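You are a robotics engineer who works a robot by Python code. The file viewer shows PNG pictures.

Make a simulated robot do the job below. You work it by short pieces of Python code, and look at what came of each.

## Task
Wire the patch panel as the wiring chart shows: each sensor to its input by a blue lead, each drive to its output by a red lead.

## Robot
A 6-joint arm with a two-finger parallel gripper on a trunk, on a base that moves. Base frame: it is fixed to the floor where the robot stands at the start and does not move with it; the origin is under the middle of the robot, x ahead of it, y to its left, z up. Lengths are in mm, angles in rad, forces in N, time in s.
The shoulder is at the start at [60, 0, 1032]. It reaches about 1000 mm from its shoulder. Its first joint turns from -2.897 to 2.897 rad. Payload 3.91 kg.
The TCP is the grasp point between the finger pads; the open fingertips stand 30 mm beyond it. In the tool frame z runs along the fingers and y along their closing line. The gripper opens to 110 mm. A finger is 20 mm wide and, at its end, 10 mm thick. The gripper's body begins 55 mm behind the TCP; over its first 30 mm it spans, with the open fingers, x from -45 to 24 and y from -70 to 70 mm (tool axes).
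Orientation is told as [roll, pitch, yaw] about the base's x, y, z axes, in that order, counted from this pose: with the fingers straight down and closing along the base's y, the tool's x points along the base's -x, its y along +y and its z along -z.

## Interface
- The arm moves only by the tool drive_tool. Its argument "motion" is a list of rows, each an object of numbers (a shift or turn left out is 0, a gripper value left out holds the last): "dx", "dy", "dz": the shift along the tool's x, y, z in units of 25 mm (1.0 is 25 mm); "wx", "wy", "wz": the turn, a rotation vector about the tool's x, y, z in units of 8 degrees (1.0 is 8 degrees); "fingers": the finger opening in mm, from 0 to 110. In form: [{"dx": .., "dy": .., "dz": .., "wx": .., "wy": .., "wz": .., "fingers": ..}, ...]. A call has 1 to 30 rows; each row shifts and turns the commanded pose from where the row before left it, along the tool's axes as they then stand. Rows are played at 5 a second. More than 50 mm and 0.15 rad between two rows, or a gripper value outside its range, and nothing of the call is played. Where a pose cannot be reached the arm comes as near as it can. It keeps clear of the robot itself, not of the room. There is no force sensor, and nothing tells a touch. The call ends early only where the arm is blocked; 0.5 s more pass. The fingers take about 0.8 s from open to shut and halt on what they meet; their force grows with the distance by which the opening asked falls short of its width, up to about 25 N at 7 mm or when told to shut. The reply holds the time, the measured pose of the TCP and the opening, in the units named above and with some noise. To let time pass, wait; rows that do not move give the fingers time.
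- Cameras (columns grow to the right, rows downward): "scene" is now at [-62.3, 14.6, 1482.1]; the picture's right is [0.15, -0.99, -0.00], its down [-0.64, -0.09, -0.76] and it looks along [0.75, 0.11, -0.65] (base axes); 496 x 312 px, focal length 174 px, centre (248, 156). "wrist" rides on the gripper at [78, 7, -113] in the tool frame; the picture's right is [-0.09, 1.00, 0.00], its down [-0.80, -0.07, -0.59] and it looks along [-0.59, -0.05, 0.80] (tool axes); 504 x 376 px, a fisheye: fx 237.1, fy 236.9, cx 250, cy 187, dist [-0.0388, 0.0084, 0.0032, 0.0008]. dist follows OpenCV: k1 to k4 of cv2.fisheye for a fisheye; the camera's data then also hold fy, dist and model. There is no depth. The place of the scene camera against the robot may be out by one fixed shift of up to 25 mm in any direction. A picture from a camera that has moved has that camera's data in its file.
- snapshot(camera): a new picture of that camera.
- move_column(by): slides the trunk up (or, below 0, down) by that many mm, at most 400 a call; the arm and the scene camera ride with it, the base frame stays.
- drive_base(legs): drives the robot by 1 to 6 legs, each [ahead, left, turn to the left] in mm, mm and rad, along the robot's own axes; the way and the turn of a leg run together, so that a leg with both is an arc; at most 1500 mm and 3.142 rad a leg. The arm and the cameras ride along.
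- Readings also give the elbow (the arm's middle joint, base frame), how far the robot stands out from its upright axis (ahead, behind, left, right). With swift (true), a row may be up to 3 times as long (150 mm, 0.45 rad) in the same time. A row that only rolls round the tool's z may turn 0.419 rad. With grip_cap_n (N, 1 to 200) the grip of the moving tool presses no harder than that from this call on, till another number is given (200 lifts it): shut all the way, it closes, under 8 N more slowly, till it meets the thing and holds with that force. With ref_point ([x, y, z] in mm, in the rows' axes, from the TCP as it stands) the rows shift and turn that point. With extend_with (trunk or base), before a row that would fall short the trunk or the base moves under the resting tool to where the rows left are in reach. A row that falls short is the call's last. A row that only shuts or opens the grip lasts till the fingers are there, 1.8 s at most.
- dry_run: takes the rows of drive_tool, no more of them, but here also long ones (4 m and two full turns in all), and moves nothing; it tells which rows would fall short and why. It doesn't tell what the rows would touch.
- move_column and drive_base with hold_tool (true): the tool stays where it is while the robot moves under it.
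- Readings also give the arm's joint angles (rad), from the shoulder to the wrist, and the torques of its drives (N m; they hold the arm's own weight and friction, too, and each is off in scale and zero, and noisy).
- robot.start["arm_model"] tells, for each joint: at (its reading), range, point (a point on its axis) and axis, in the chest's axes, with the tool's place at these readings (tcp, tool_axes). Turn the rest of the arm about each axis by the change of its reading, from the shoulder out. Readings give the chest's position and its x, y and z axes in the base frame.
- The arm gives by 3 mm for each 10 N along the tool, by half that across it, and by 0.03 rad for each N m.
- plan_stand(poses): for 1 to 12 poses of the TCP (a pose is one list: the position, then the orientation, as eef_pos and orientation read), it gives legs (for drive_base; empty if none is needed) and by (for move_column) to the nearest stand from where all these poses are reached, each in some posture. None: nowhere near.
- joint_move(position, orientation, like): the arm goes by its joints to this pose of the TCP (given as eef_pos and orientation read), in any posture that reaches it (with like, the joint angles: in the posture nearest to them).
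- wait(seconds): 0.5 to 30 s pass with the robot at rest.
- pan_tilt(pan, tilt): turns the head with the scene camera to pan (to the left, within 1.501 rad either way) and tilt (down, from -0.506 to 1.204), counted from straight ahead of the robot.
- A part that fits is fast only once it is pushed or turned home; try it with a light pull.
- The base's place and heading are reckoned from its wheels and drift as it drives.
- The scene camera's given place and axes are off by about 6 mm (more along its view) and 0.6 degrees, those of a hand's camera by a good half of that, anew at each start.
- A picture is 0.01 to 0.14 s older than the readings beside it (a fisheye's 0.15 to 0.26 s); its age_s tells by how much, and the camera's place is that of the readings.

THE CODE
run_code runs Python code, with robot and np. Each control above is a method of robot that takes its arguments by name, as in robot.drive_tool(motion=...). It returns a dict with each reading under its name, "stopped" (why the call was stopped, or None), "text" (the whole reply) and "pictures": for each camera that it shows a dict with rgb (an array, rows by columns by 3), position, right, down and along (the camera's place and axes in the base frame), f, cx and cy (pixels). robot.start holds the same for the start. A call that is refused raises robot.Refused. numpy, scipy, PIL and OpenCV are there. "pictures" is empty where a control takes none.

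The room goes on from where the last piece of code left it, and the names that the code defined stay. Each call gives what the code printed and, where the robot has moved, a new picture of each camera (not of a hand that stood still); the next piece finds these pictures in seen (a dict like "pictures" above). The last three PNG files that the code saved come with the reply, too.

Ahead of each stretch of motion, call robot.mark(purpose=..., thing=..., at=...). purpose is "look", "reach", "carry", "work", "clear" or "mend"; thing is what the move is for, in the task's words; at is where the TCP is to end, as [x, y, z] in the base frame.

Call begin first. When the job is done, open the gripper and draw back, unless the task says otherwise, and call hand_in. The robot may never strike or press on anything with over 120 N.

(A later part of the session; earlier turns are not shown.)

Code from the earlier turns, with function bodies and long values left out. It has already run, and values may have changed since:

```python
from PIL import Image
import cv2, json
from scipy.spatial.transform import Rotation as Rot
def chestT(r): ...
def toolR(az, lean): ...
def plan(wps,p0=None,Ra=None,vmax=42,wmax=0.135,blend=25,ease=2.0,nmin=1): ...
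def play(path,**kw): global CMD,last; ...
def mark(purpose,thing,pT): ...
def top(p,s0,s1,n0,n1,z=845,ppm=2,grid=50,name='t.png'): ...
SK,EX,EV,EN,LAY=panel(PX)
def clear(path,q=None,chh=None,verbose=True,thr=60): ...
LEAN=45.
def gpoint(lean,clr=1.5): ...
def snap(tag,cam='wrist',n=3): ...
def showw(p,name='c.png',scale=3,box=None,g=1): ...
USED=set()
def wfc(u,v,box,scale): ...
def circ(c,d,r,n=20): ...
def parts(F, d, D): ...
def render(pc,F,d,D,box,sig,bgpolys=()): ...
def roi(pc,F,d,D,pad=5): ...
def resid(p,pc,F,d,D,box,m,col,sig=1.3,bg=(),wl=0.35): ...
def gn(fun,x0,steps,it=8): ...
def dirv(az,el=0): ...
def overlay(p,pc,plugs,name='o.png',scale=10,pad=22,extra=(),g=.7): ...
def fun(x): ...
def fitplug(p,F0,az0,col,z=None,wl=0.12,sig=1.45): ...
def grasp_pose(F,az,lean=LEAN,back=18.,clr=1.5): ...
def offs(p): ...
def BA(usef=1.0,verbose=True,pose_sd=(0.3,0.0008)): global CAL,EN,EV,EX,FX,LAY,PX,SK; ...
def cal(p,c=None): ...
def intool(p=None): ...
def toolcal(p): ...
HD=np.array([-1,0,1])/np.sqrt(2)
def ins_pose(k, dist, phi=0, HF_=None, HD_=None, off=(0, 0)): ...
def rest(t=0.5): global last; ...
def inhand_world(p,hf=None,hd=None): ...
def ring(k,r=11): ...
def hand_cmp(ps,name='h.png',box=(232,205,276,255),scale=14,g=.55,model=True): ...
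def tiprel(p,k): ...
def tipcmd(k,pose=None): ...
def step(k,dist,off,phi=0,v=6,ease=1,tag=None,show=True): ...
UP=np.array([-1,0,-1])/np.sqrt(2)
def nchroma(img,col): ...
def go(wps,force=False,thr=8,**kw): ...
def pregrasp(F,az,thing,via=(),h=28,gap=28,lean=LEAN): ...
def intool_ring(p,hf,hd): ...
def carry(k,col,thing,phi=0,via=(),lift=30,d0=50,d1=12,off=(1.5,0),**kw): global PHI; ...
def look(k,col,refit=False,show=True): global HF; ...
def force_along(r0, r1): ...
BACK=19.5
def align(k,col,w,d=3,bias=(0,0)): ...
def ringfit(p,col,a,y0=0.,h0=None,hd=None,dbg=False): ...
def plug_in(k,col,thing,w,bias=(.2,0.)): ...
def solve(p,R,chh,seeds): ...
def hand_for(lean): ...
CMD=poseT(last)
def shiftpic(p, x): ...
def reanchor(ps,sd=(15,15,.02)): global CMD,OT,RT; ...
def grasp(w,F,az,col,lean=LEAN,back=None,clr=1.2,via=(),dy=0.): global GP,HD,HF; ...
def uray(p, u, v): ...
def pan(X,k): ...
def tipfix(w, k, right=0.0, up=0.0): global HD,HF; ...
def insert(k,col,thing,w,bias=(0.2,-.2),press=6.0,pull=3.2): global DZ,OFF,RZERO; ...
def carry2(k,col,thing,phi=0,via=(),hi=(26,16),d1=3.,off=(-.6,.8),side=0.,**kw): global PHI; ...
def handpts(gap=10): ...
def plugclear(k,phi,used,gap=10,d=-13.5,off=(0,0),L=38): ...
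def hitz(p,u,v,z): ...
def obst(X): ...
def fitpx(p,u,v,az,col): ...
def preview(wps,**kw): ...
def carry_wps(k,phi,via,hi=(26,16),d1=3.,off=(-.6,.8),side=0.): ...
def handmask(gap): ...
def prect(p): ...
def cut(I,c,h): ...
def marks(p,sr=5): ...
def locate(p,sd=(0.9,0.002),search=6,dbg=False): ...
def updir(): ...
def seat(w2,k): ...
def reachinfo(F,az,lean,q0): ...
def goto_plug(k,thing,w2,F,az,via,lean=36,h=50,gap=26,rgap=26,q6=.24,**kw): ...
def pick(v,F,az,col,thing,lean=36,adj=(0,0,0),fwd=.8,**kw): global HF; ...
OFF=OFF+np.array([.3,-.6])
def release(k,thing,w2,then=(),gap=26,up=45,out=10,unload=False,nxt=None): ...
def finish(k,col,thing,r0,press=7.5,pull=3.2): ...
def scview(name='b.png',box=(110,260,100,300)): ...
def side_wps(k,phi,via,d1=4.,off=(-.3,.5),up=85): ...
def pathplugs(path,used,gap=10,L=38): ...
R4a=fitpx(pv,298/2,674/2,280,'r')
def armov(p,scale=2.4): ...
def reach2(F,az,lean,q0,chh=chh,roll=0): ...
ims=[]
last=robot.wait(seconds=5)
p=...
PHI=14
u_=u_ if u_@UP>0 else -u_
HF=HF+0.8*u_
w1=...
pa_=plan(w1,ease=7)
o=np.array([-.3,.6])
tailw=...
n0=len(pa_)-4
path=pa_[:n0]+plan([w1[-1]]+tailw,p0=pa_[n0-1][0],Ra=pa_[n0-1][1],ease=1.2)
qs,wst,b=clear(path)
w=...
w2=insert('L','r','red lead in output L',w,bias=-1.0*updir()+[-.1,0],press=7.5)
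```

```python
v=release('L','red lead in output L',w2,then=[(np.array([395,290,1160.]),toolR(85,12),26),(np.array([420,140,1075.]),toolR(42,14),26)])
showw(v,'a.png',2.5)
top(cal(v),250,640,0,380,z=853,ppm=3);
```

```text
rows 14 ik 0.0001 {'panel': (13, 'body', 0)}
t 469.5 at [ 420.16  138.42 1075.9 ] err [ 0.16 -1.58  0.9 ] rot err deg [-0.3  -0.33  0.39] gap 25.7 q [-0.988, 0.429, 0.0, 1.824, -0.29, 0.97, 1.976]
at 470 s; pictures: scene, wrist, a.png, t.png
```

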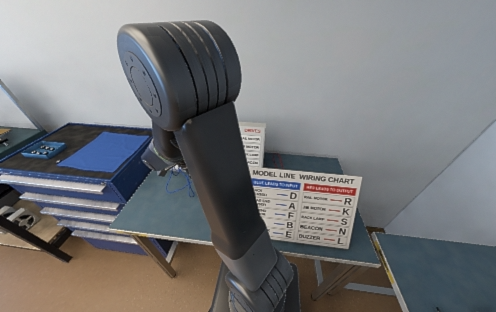

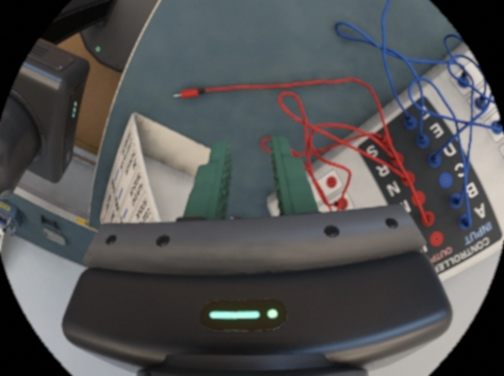

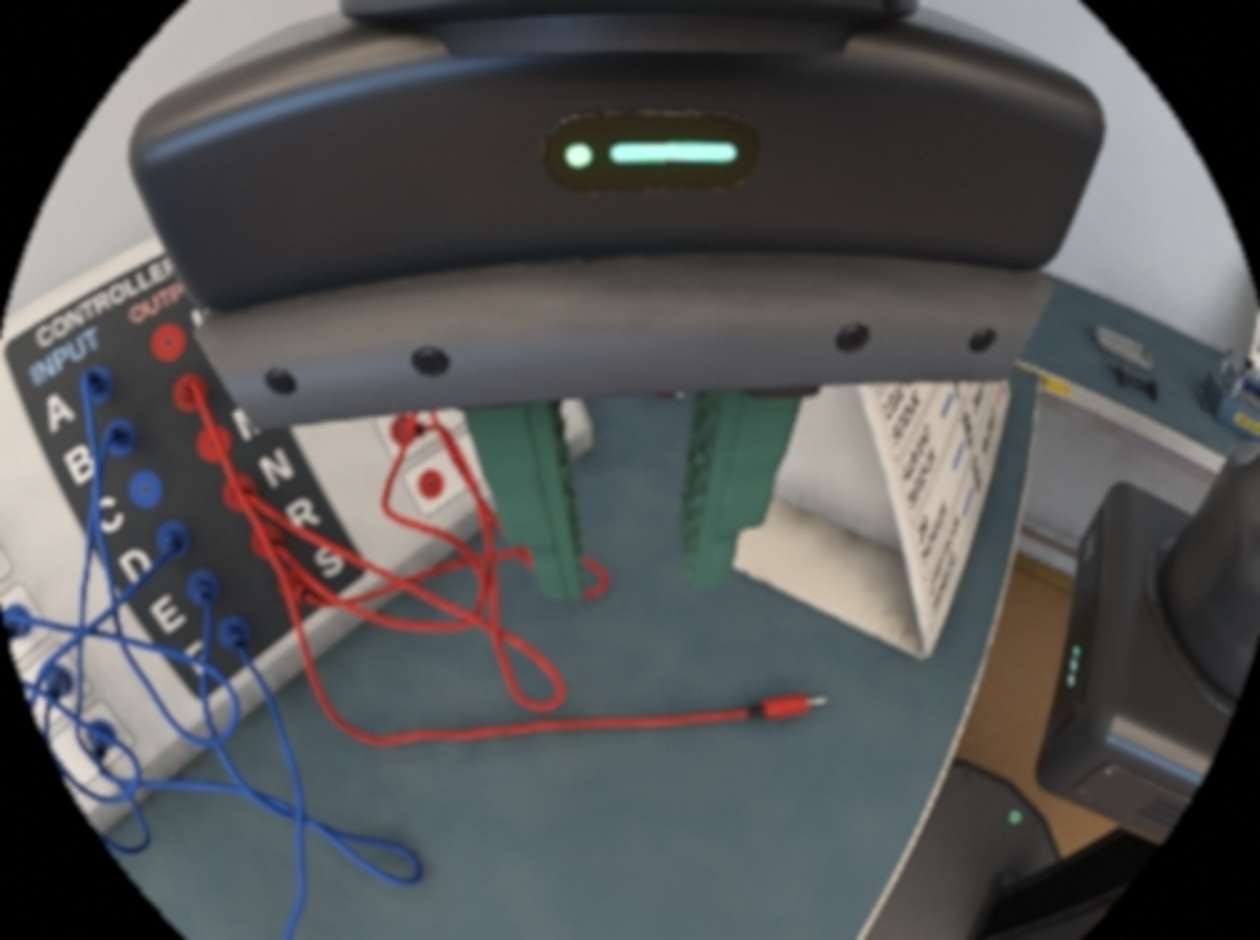

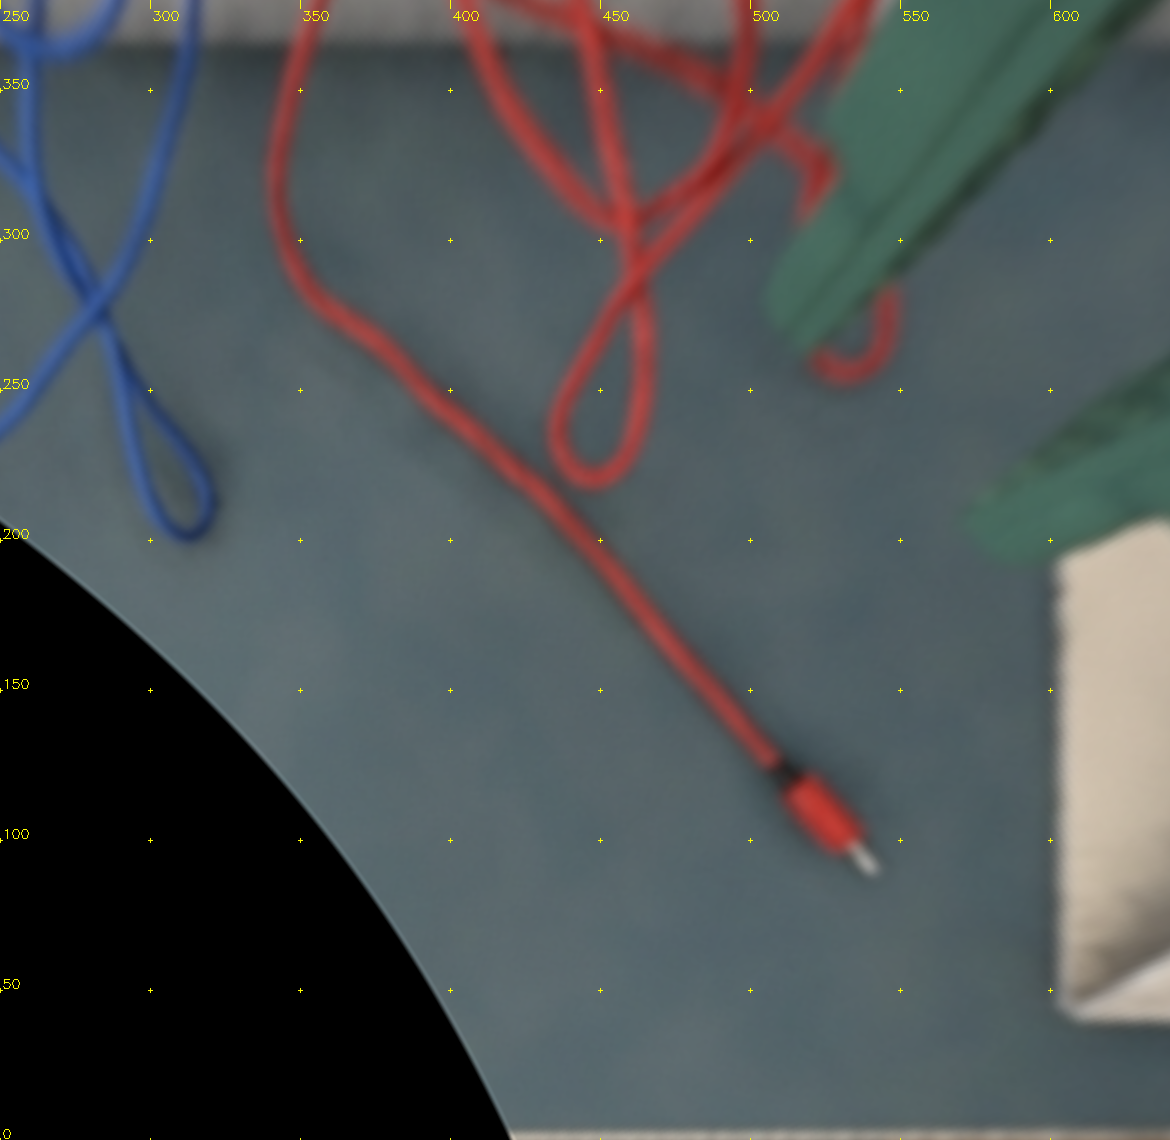

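```python
F,az,e=fitplug(v,(531,101),-50,'r');print(F,az,e)
chh=chestT(last)
for a in (az+14,az+10,az+5):
  for roll in (0,-4,-7):
    reach2(F,a,34,[-.7,.9,0,1.7,-.1,1.1,2.9],roll=roll)
for a in (az-10,az-5):
  for roll in (0,5):
    reach2(F,a,34,[-.7,.9,0,1.7,.1,1.1,-2.9],roll=roll)
```

```text
[530.76  99.24 856.  ] -47.09137714999555 2.72285000596449
[531.  99.] -33 34 0 [-0.82  0.96  0.    1.77 -0.13  0.99  3.  ] 0.0523 {}
[531.  99.] -33 34 -4 [-0.79  0.97  0.    1.75 -0.08  1.01  2.96] 0.0001 {}
[531.  99.] -33 34 -7 [-0.77  0.97  0.    1.73 -0.04  1.04  2.9 ] 0.0 {}
[531.  99.] -37 34 0 [-0.8   0.97  0.    1.76 -0.09  1.    3.  ] 0.0727 {}
[531.  99.] -37 34 -4 [-0.77  0.97  0.    1.74 -0.05  1.03  2.98] 0.0 {}
[531.  99.] -37 34 -7 [-0.74  0.97  0.    1.72 -0.01  1.05  2.92] 0.0 {}
[531.  99.] -42 34 0 [-0.77  0.97  0.    1.74 -0.06  1.02  3.  ] 0.0995 {}
[531.  99.] -42 34 -4 [-0.74  0.97  0.    1.72 -0.01  1.04  3.  ] 0.01 {}
[531.  99.] -42 34 -7 [-0.72  0.97  0.    1.71  0.03  1.06  2.95] 0.0 {}
[531.  99.] -57 34 0 [-0.68  0.97  0.    1.71  0.06  1.05 -3.  ] 0.0922 {}
[531.  99.] -57 34 5 [-0.72  0.97  0.    1.72  0.    1.05 -2.98] 0.0 {}
[531.  99.] -52 34 0 [-0.71  0.97  0.    1.72  0.02  1.05 -3.  ] 0.1223 {}
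[531.  99.] -52 34 5 [-0.75  0.97  0.    1.73 -0.04  1.04 -3.  ] 0.0115 {}
at 470 s; pictures: none, as the robot has not moved
```

```python
ROLL=0
def grasp_pose(F,az,lean=LEAN,back=18.,clr=1.5):
    d=dirv(az);R=toolR(az,lean);G=gpoint(lean,clr);F=np.asarray(F,float);p=F-back*d-R@G
    if ROLL:
        Rr=Rot.from_rotvec(np.radians(ROLL)*d).as_matrix();p=F+Rr@(p-F)+[0,0,.17*abs(ROLL)];R=Rr@R
    return p,R
ROLL=-5;AZT=-37.
Fg=F-16*dirv(az)+16*dirv(AZT)
w=pregrasp(Fg,AZT,'red lead from output L (free plug)',via=[(np.array([485,125,990.]),toolR(-12,26),26)],gap=26,lean=34,h=30)
F2,az2,e=fitplug(w,F,az,'r');print(F2,az2,e)
overlay(w,cal(w),[(F2,dirv(az2))],'o.png',6,30)
```

```text
rows 13 ik 0.0002 maxdq 0.13 {}
t 473.1 at [511.7  120.27 914.8 ] err [ 1.61 -0.86  2.38] rot err deg [-0.29 -0.37  0.14] gap 25.7 q [-0.75, 0.901, 0.0, 1.738, -0.044, 1.107, 2.951]
[530.74  98.55 856.  ] -47.04789392564509 7.875453594589781
at 474 s; pictures: scene, wrist, o.png
```

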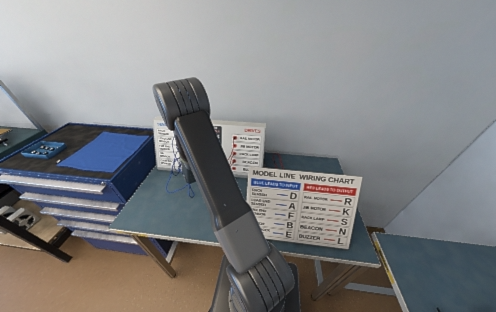

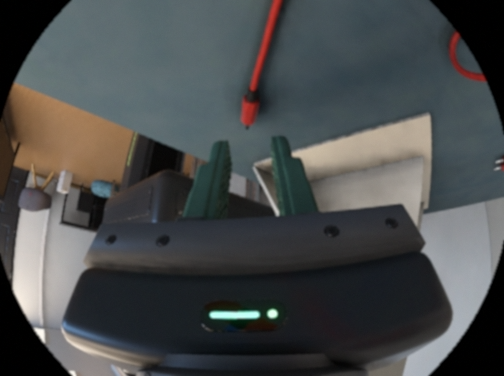

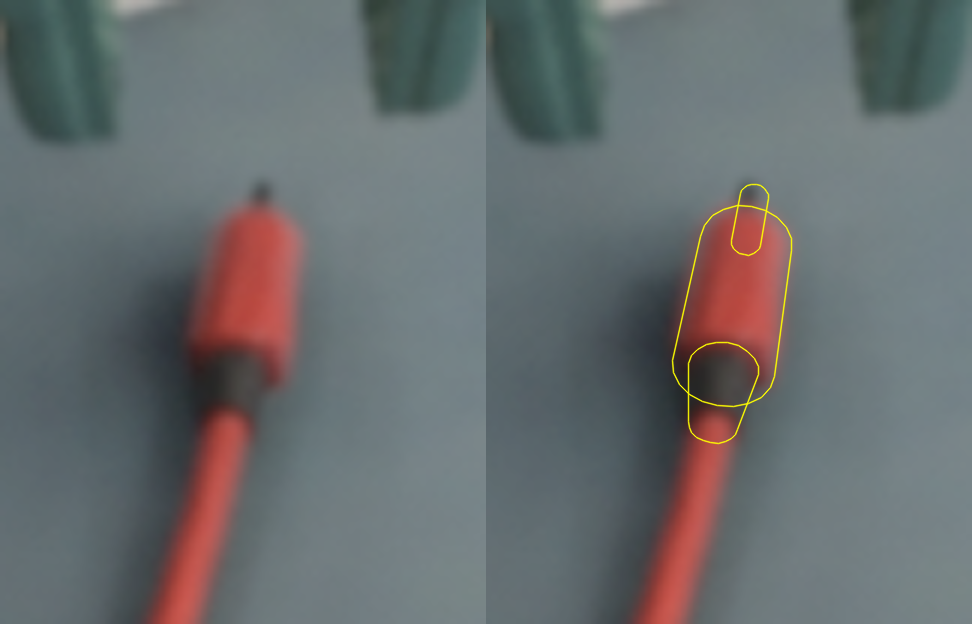

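```python
print(toolcal(w)[0]-w['cmd'][0],'dpose' in w)
Fg=F2-16*dirv(az2)+16*dirv(AZT)
ok=pick(w,Fg,AZT,'r','red lead from output L (free plug)',lean=34,adj=(.2,-.3,.5),fwd=0.);ROLL=0
via=[(CMD[0]+[-5,5,55],toolR(-28,33),None,20),(np.array([485,150,1040.]),toolR(25,24)),(np.array([495,250,1110.]),toolR(95,14))]
for phi in (56,60):
    wps=side_wps('d5',phi,via,up=100);qs,wst,b=preview(wps);print(pathplugs(plan(wps),USED),plugclear('d5',phi,USED,10),plugclear('d5',phi,USED,19))
```

```text
[ 2.12 -0.31  1.62] False
t 475.3 at [510.21 119.66 883.3 ] err [ 2.07 -0.78  2.  ] rot err deg [ 0.15 -0.39  0.28] gap 10.1 q [-0.756, 0.972, 0.0, 1.733, -0.045, 1.037, 2.962]
gap 10.1 tool-target [ 0.89 -0.57  0.78] a 29.5 from table [-8.54 -0.2  38.8 ] ring [  0.01 -27.89] 15.2 HF [-8.84 -0.3  39.6 ]
rows 33 ik 0.0002 maxdq [0.09 0.06 0.   0.07 0.17 0.03 0.22] q6min 0.73 q7 -0.5 2.98 {'chart': (34, 'cam', 25), 'strut': (53, 'wrist', 32), 'panel': (39, 'body', 32)}
{'d4': (8.7, 32)} ({'d4': (np.float64(7.7), 'finger')}, 22, 52) ({'d4': (np.float64(3.4), 'finger')}, 22, 49)
rows 33 ik 0.0002 maxdq [0.1  0.06 0.   0.07 0.17 0.03 0.22] q6min 0.76 q7 -0.56 2.98 {'chart': (31, 'cam', 25), 'strut': (46, 'wrist', 32), 'panel': (39, 'body', 32)}
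{'d4': (10.6, 32)} ({'d4': (np.float64(9.4), 'finger')}, 22, 51) ({'d4': (np.float64(4.9), 'finger')}, 22, 47)
at 476 s; pictures: scene, wrist, h.png
```

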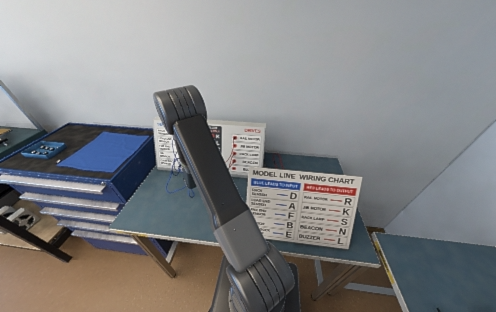

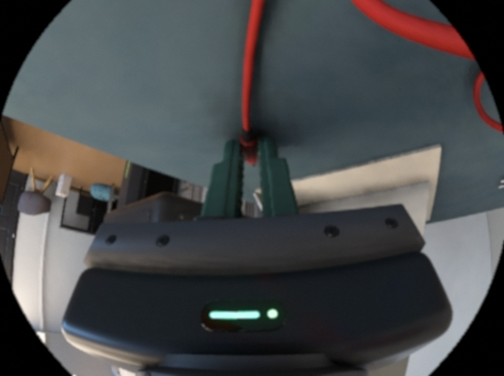

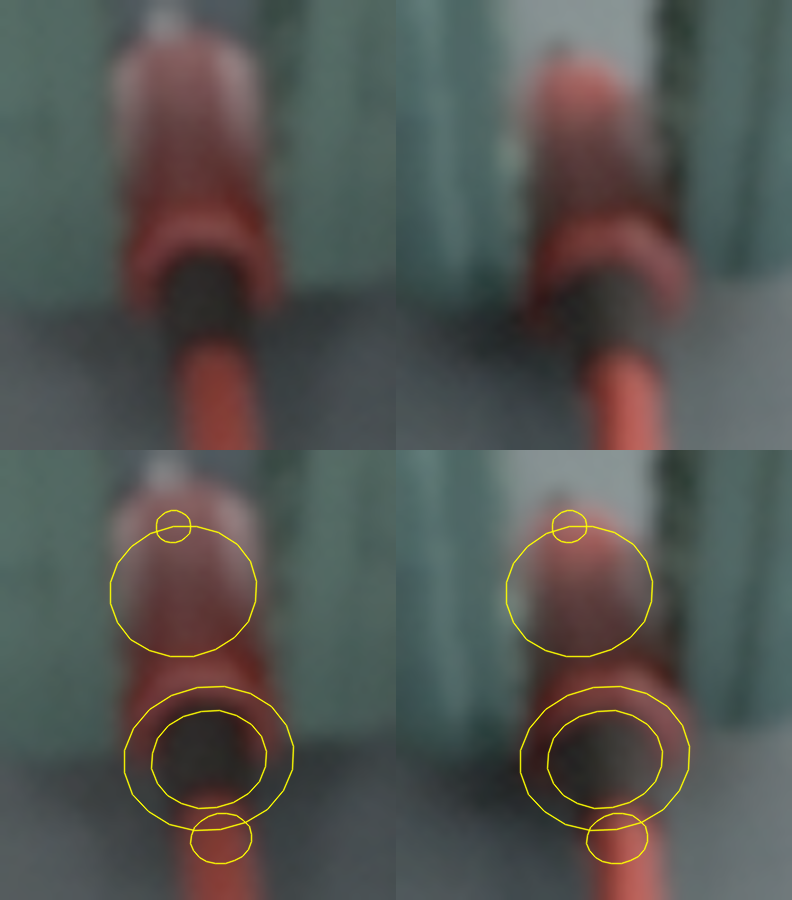

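```python
u_=np.cross([0,1.,0],HD);u_=u_ if u_@UP>0 else -u_
HF=HF+1.3*u_
PHI=58;wps=side_wps('d5',PHI,via,up=100)
mark('carry','red lead from output L to BUZZER',ins_pose('d5',-12.5,PHI)[0]);go(wps);rest()
w=look('d5','r',refit=False);showw(w,'a.png',2);hand_cmp([GP,w],scale=9)
```

```text
rows 33 ik 0.0002 maxdq 0.22 {'chart': (33, 'cam', 25), 'panel': (39, 'body', 32)}
t 483.8 at [522.26 343.48 941.1 ] err [ 1.88 -2.44  1.66] rot err deg [-0.34 -0.39  0.11] gap 10.1 q [-0.065, 0.895, 0.0, 1.559, 1.375, 0.775, -0.522]
d5 ['C', 'M', 'K', '+6 marks rms 0.7'] vis [0.32 0.18 6.86] [-0.05 -0.26] cmd [-0.3  0.5  4. ] tq [0.58, -22.19, 0.54, -5.07, 0.37, 0.52, -0.01]
at 484 s; pictures: scene, wrist, o2.png, a.png, h.png
```

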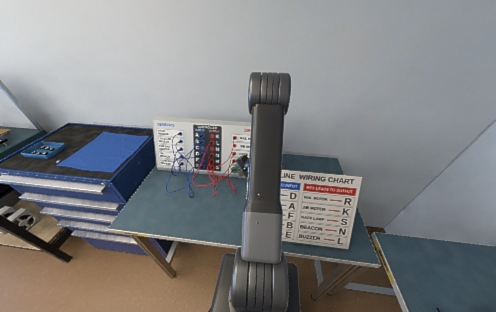

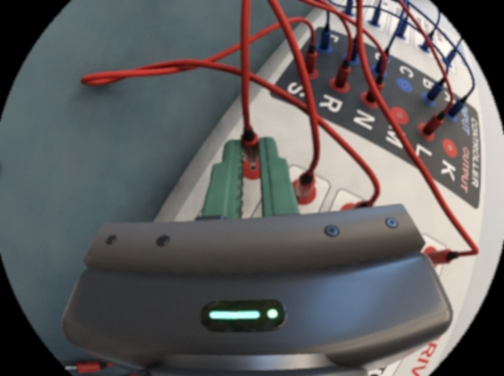

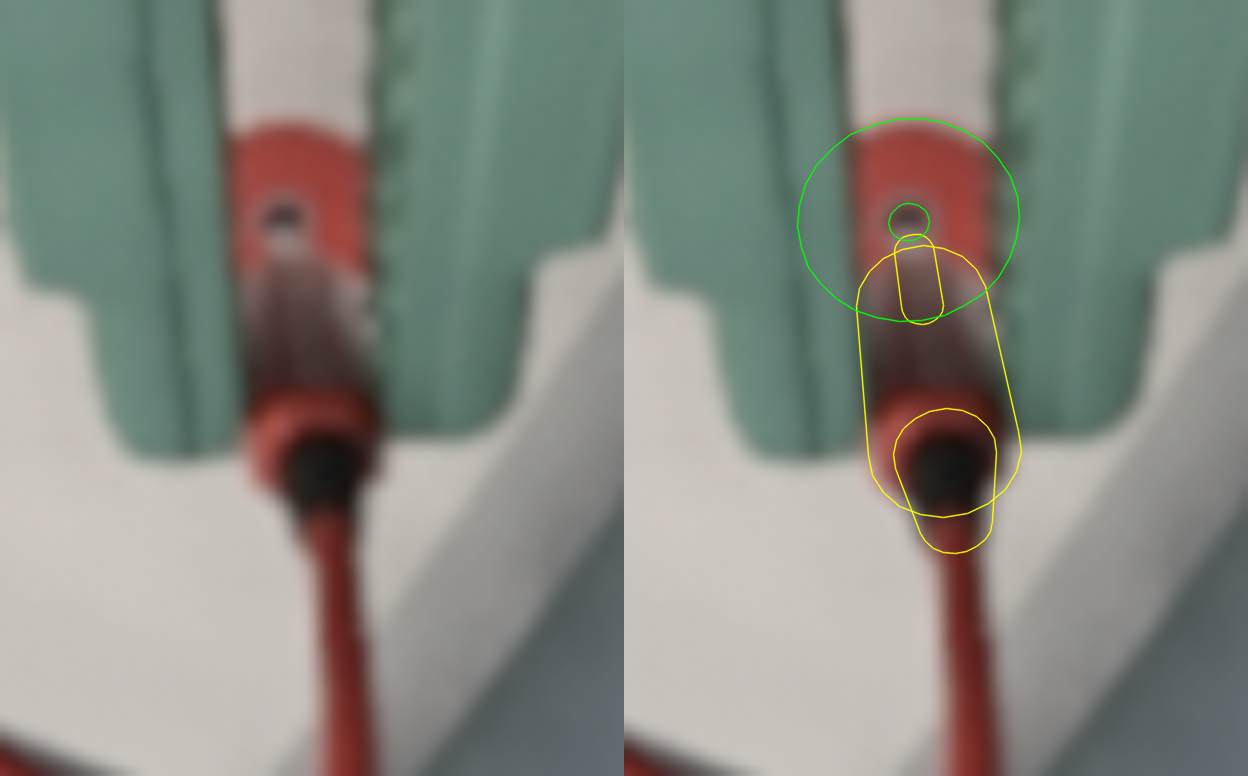

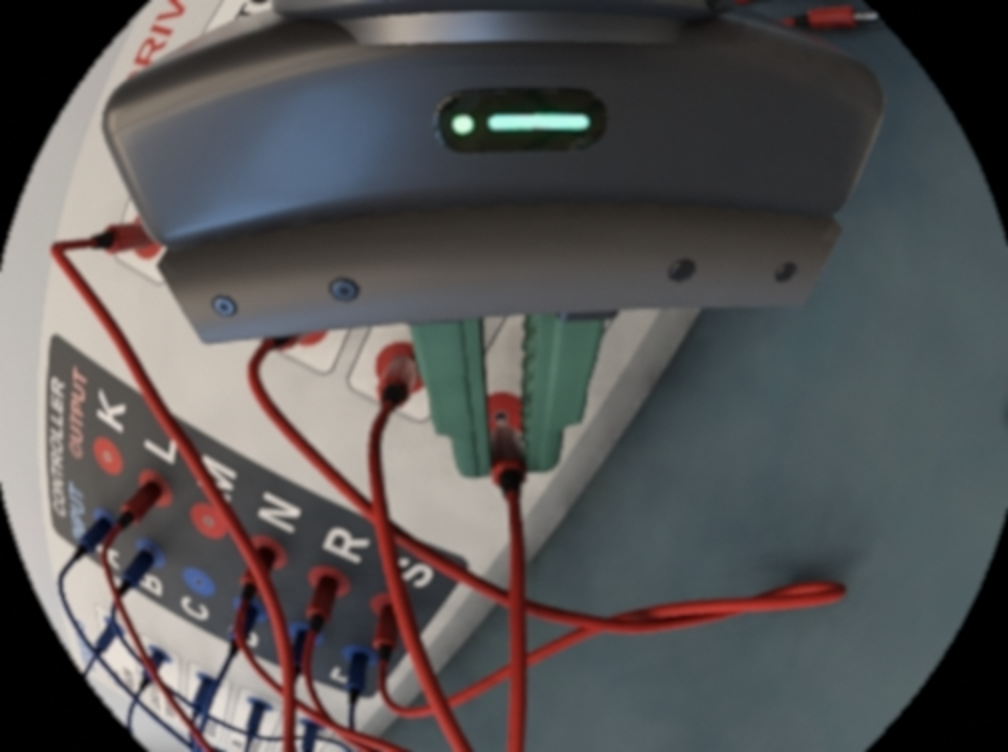

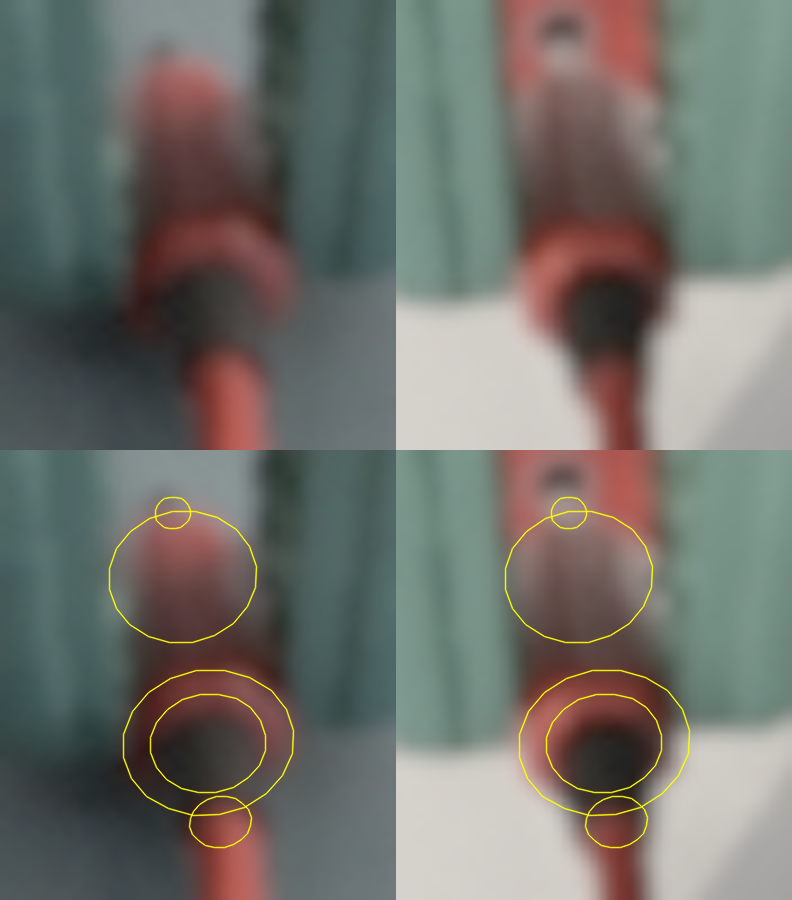

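```python
def rightdir(): return np.array([np.cos(np.radians(PHI)),-np.sin(np.radians(PHI))])
w2=insert('d5','r','red lead in BUZZER',w,bias=-0.5*updir()+.3*rightdir(),press=7.0)
```

```text
t 485.7 at [521.66 356.35 933.  ] err [ 1.91 -2.76  0.45] rot err deg [-0.29 -0.29  0.44] gap 10.1 q [-0.065, 0.929, 0.0, 1.511, 1.358, 0.784, -0.503]
 half way: force 4.7 meas [ 0.93 -1.34 -7.98]
t 486.9 at [520.86 363.25 930.4 ] err [ 1.16 -7.19  3.12] rot err deg [-0.54  0.22  1.04] gap 10.1 q [-0.063, 0.948, 0.0, 1.482, 1.34, 0.799, -0.483]
 pressed: force 17.6 meas [ -0.44  -0.89 -14.97]
t 487.7 at [520.94 361.68 931.1 ] err [ 1.2   0.67 -0.56] rot err deg [-0.14 -0.5  -0.07] gap 10.1 q [-0.068, 0.932, 0.0, 1.504, 1.363, 0.771, -0.503]
d5 ['C', 'K', '+6 marks rms 0.5'] vis [ -0.86  -0.42 -14.38] [ 0.32 -0.02] cmd [ -0.88  -0.2  -12.97] tq [-1.25, -25.85, 0.64, -3.86, 0.77, 2.23, -0.09]
 pulled: force -7.7 depth -14.4 seat -13.3
at 488 s; pictures: scene, wrist, o2.png
```

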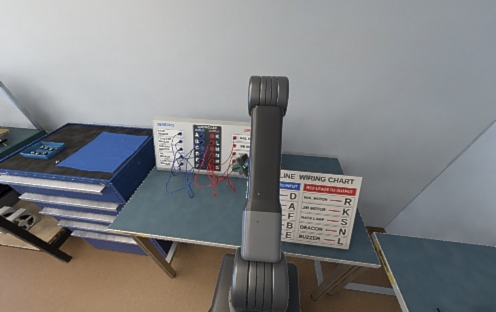

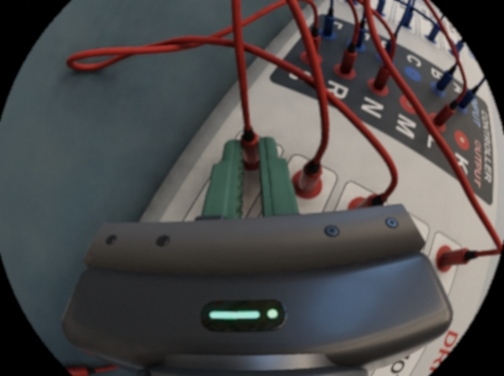

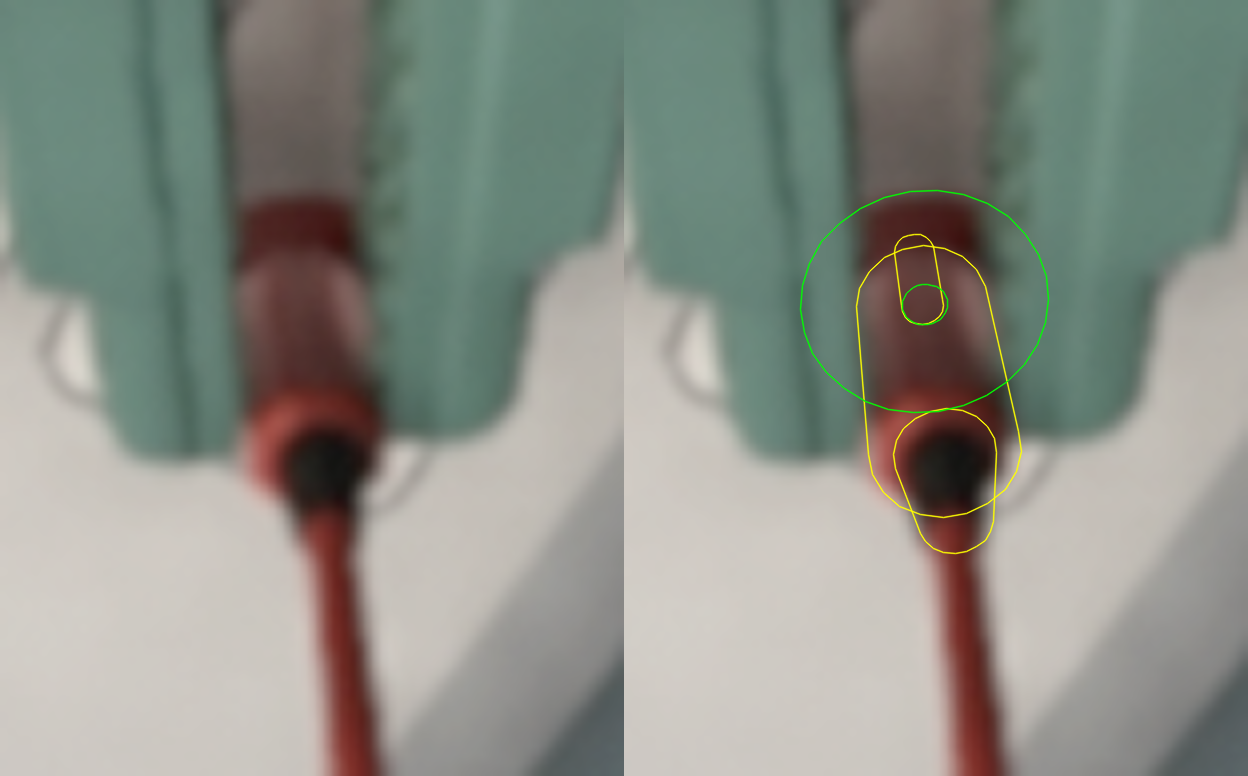

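```python
F,az=R4a[0],R4a[1]-360
ROLL=-5.5;AZT=-85.
Fg=F-16*dirv(az)+16*dirv(AZT)
gp,gR=grasp_pose(Fg,AZT,lean=23,back=BACK,clr=1.2)
then=[(np.array([565,362,1060.]),toolR(112,20),19,30),(np.array([700,360,1190.]),toolR(65,10),24),(np.array([830,365,1190.]),toolR(-15,10),24),(gp+[14,0,220],toolR(-72,16),24),(gp+[4,0,110],gR,24,30),(gp+[0,0,40],gR,24,20)]
p1,R1=ins_pose('d5',w2['vis'][2]+DZ,PHI,off=OFF);pb=p1-30*R1[:,2]
wps=[(pb,R1,None,28)]+then+[(gp,gR,None,12)]
qs,wst,b=preview(wps,p0=p1,Ra=R1);pth=plan(wps,p0=p1,Ra=R1);print(pathplugs(pth,USED,19))
print(clear(pth[8:],q=qs[8],verbose=False)[2]);reach2(Fg,AZT,23,qs[-1])
if wst<2e-3 and all(x[0]>=22 for x in b.values()) and qs[:,5].min()>.3:
    v=release('d5','red lead in BUZZER',w2,then=then,gap=19,up=30,out=0)
    F2,az2,e=fitplug(v,F,az,'r');print(F2,az2,e)
    overlay(v,cal(v),[(F2,dirv(az2))],'o.png',6,30);showw(v,'a.png',2)
```

```text
rows 47 ik 0.0002 maxdq [0.04 0.05 0.   0.05 0.15 0.09 0.14] q6min 0.63 q7 -0.5 2.92 {'chart': (25, 'cam', 8), 'panel': (22, 'body', 0)}
{'d4': (4.3, 0), 'd3': (22.5, 6)}
{'chart': (25, 'cam', 0), 'strut': (74, 'cam', 0), 'panel': (33, 'wrist', 38), 'table': (68, 'body', 38), 'cab': (526, 'wrist', 2), 'wall': (68, 'cam', 38)}
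[798. 365.] -85 23 0 [0.09 1.2  0.   0.98 0.01 1.38 2.92] 0.0 {'panel:forearm': 36, 'panel:wrist': 33}
rows 45 ik 0.0001 {'chart': (25, 'cam', 9), 'panel': (18, 'body', 0)}
t 498.0 at [797.78 390.58 923.3 ] err [-0.01 -1.23 -0.23] rot err deg [-0.24 -0.2   0.17] gap 24.5 q [0.091, 1.131, 0.0, 0.986, 0.005, 1.438, 2.923]
[801.49 365.56 856.  ] -78.32258771973882 5.8111808037914034
at 499 s; pictures: scene, wrist, o.png, a.png
```

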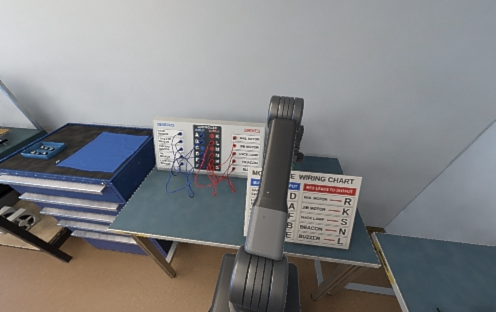

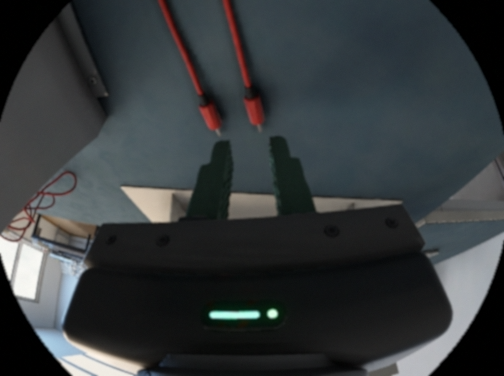

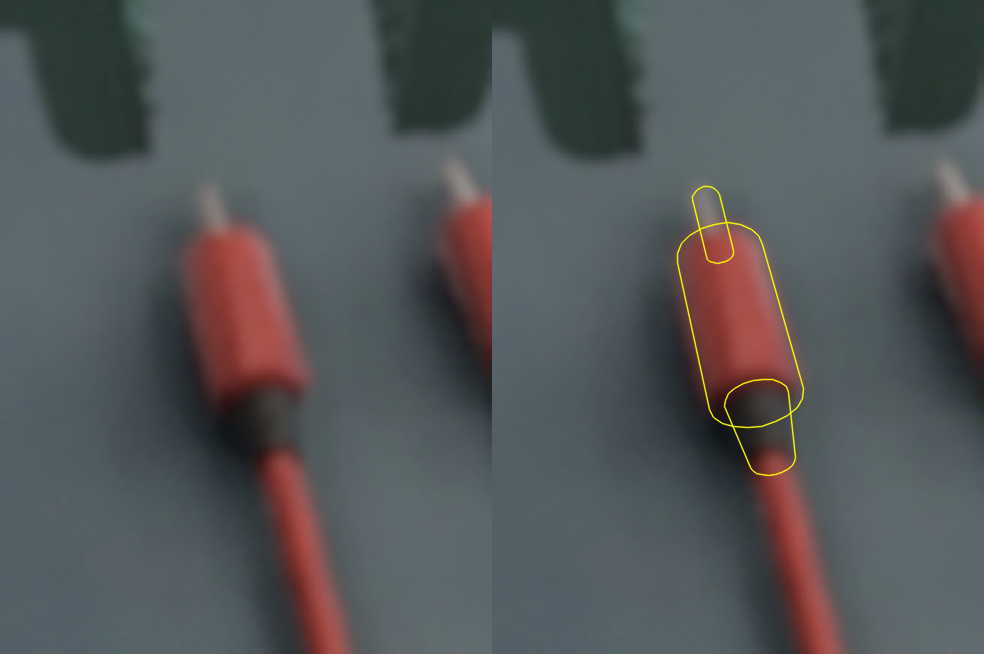

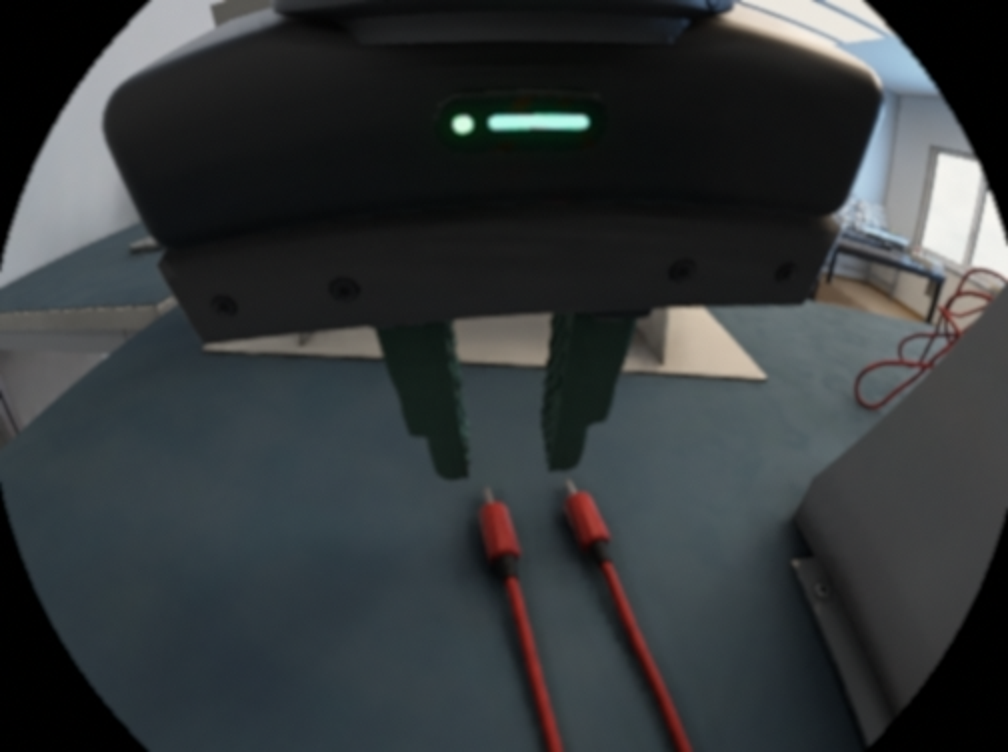

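```python
Fg=F2-16*dirv(az2)+16*dirv(AZT)
ok=pick(v,Fg,AZT,'r','last red lead (beside the panel)',lean=23,adj=(0,-.3,.6),fwd=0.);Rg=CMD[1];ROLL=0
if ok:
    mark('carry','last red lead to output K',ins_pose('K',-12.5,10)[0])
    wps=[(CMD[0]+[4,4,60],Rg,None,22),(np.array([825,405,1080.]),toolR(-72,18),None,32),(np.array([850,410,1240.]),toolR(-10,12),None,30),(np.array([850,375,1400.]),toolR(55,14),None,28),(np.array([830,340,1490.]),toolR(90,16),None,24)]
    qs,wst,b=preview(wps,ease=3)
    if wst<2e-3 and all(x[0]>=22 for x in b.values()):
        go(wps,ease=3);rest();LIFT4=snap('lift',n=1);showw(LIFT4,'a.png',2)
```

```text
t 500.5 at [798.56 391.24 884.5 ] err [ 1.   -2.58  1.38] rot err deg [ 0.23 -0.2   0.25] gap 10.0 q [0.093, 1.196, 0.0, 0.976, 0.009, 1.377, 2.92]
gap 10.0 tool-target [-0.25  0.03  1.05] a 27.5 from table [-13.48   0.26  36.79] ring [ -0.49 -31.41] 13.5 HF [-13.03  -0.3   39.65]
rows 32 ik 0.0002 maxdq [0.01 0.05 0.   0.05 0.04 0.05 0.14] q6min 1.39 q7 -0.17 2.92 {'chart': (52, 'elbow', 0), 'panel': (33, 'wrist', 0)}
rows 32 ik 0.0002 maxdq 0.14 {'panel': (33, 'wrist', 0)}
t 508.8 at [ 828.5   339.82 1491.1 ] err [-1.5  -0.18  1.1 ] rot err deg [-0.24 -0.17 -0.16] gap 10.1 q [0.175, 0.464, 0.0, 0.482, 0.051, 1.922, -0.164]
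at 509 s; pictures: scene, wrist, h.png, a.png
```

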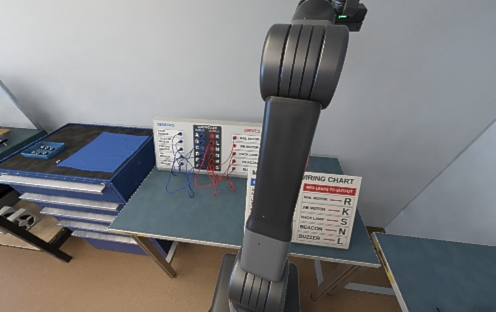

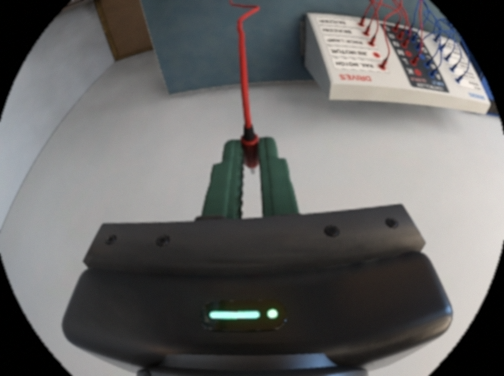

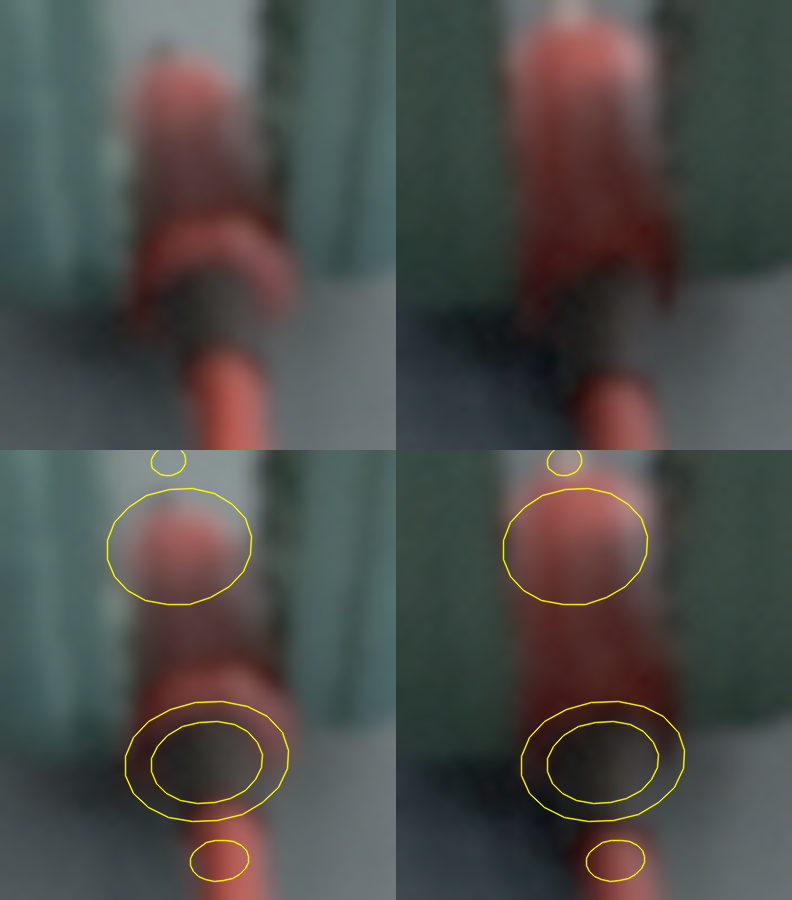

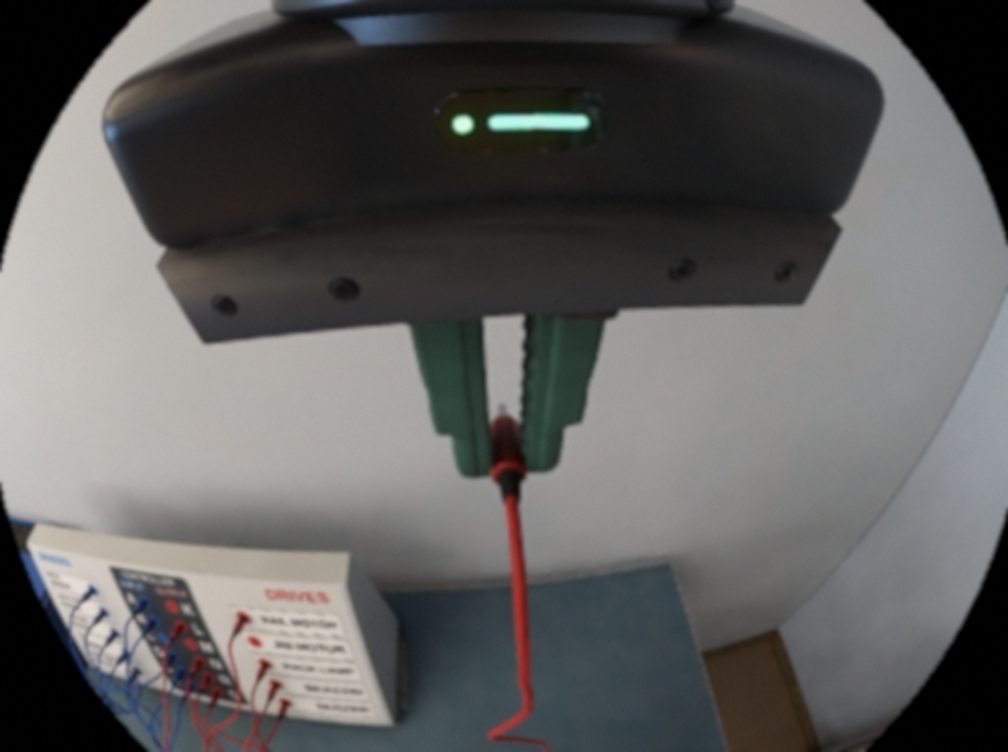

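```python
last=robot.wait(seconds=4)
p=snap('lift',n=4)
u_=np.cross([0,1.,0],HD);u_=u_ if u_@UP>0 else -u_
HF=HF+2.0*u_
hand_cmp([GP,p],box=(232,195,276,260),scale=11);print(HF@u_,HF@HD)
```

```text
-29.405324681786105 27.48340255532582
at 516 s; pictures: scene, wrist, h.png
```

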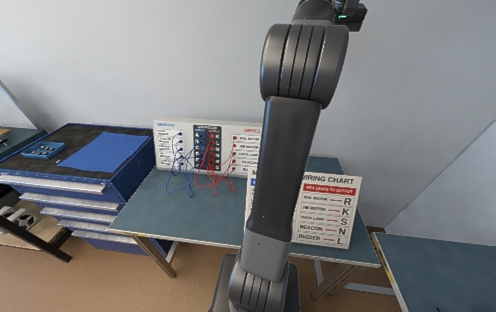

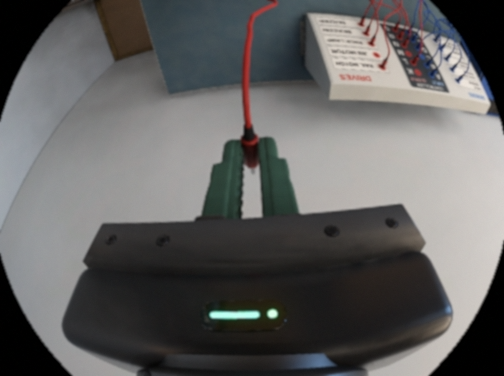

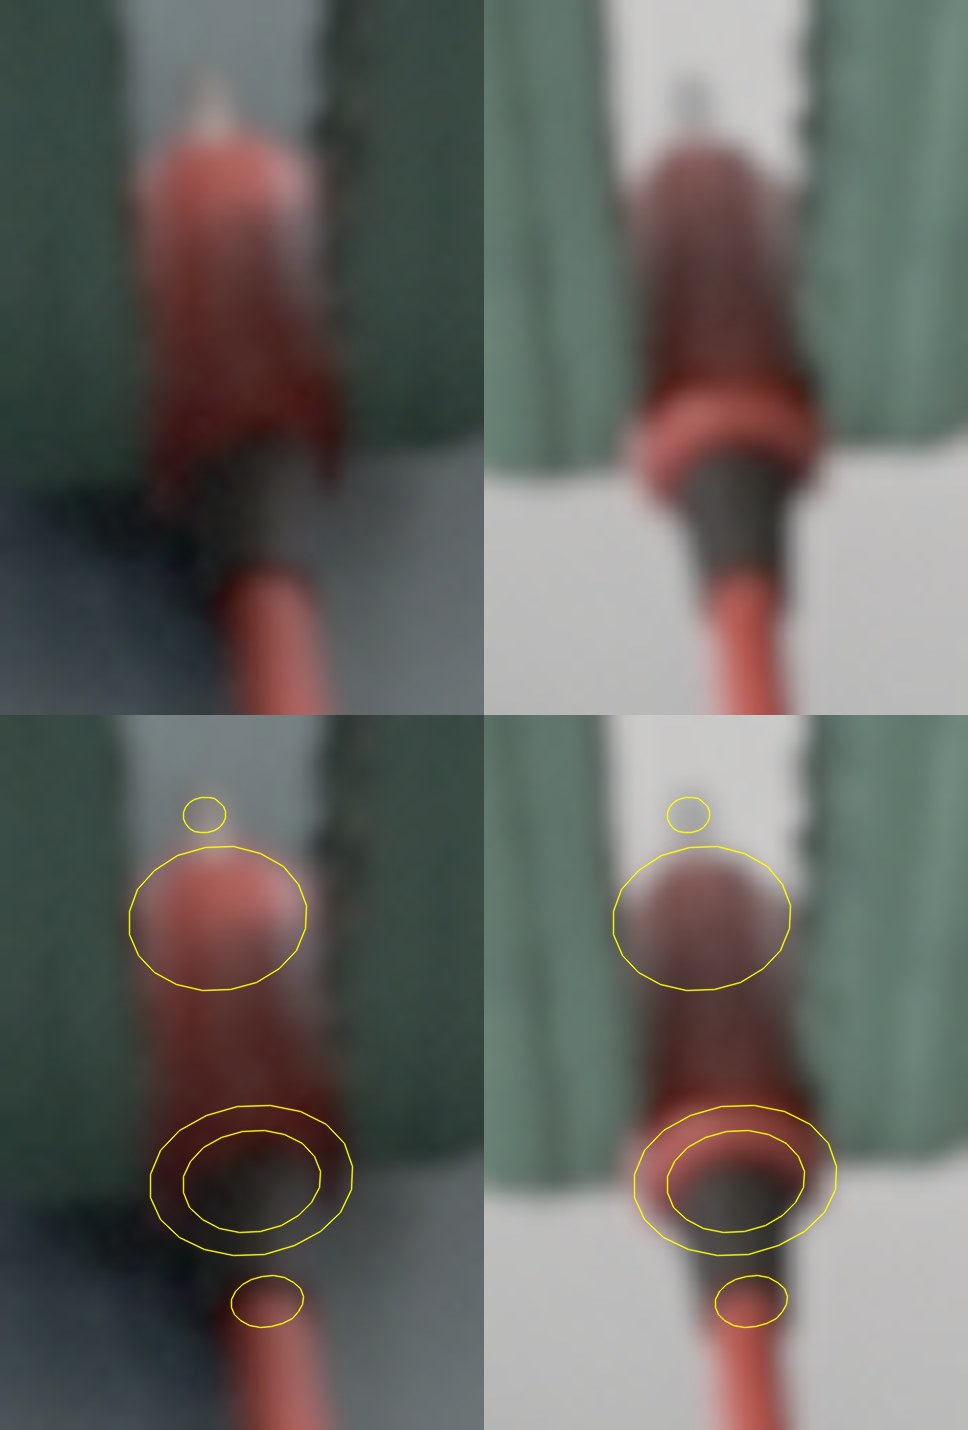

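```python
PHI=5
mark('carry','last red lead to output K',ins_pose('K',-12.5,PHI)[0])
w1=[(np.array([570,335,1490.]),toolR(90,16),None,36),(np.array([520,165,1485.]),toolR(90,16),None,32),(np.array([265,105,1470.]),toolR(95,16),None,34),(np.array([240,95,1390.]),toolR(96,16),None,26),(np.array([300,160,1280.]),toolR(96,12),None,28),(np.array([378,300,1185.]),toolR(95,4),None,32)]
pa_=plan(w1,ease=7)
o=np.array([-.3,1.]);tailw=[ins_pose('K',40,PHI,off=o+[3,16])+(None,24),ins_pose('K',9,PHI,off=o+[1,6])+(None,16),ins_pose('K',4,PHI,off=o)+(None,9)]
n0=len(pa_)-6
path=pa_[:n0]+plan([w1[-1]]+tailw,p0=pa_[n0-1][0],Ra=pa_[n0-1][1],ease=1.01)
qs,wst,b=clear(path);print(pathplugs(path[-12:],USED),plugclear('K',PHI,USED,22),np.round([np.linalg.norm(path[i+1][0]-path[i][0]) for i in range(len(path)-1)]))
if wst<2e-3 and all(x[0]>=15 for x in b.values()):
    play(path);rest();w=look('K','r');showw(w,'a.png',2)
```

```text
rows 48 ik err 0.0001 max dq [0.08 0.05 0.   0.07 0.03 0.06 0.07] 
 qmin [-1.23  0.12  0.    0.48 -0.26  1.33 -0.16] 
 qmax [0.17 0.92 0.   1.25 0.09 1.92 1.06] 
 qend [-0.55  0.92  0.    0.79  0.09  1.43  0.55]
 clear {'panel': (45, 'body', 47)}
{} ({}, 7, 220) [ 9. 13. 18. 22. 27. 31. 34. 31. 29. 27. 27. 27. 28. 28. 28. 28. 29. 30. 32. 33. 30. 28. 26. 22. 20. 20. 22. 24. 25. 26. 29. 29. 30. 30. 27. 15. 29.
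 29. 24. 22. 22. 22. 22. 17. 15. 11.  4.]
t 528.3 at [ 379.39  426.13 1107.6 ] err [ 1.84 -0.25 -1.53] rot err deg [-0.02 -0.28  0.2 ] gap 10.0 q [-0.55, 0.908, 0.0, 0.803, 0.084, 1.419, 0.55]
K ['C', 'd2', '+14 marks rms 0.5'] vis [ 1.17 -1.26  4.36] [-0.12 -0.11] cmd [-0.3  1.   4. ] tq [0.54, -26.37, 0.11, -9.54, -0.95, 0.03, -0.05]
at 529 s; pictures: scene, wrist, o2.png, a.png
```

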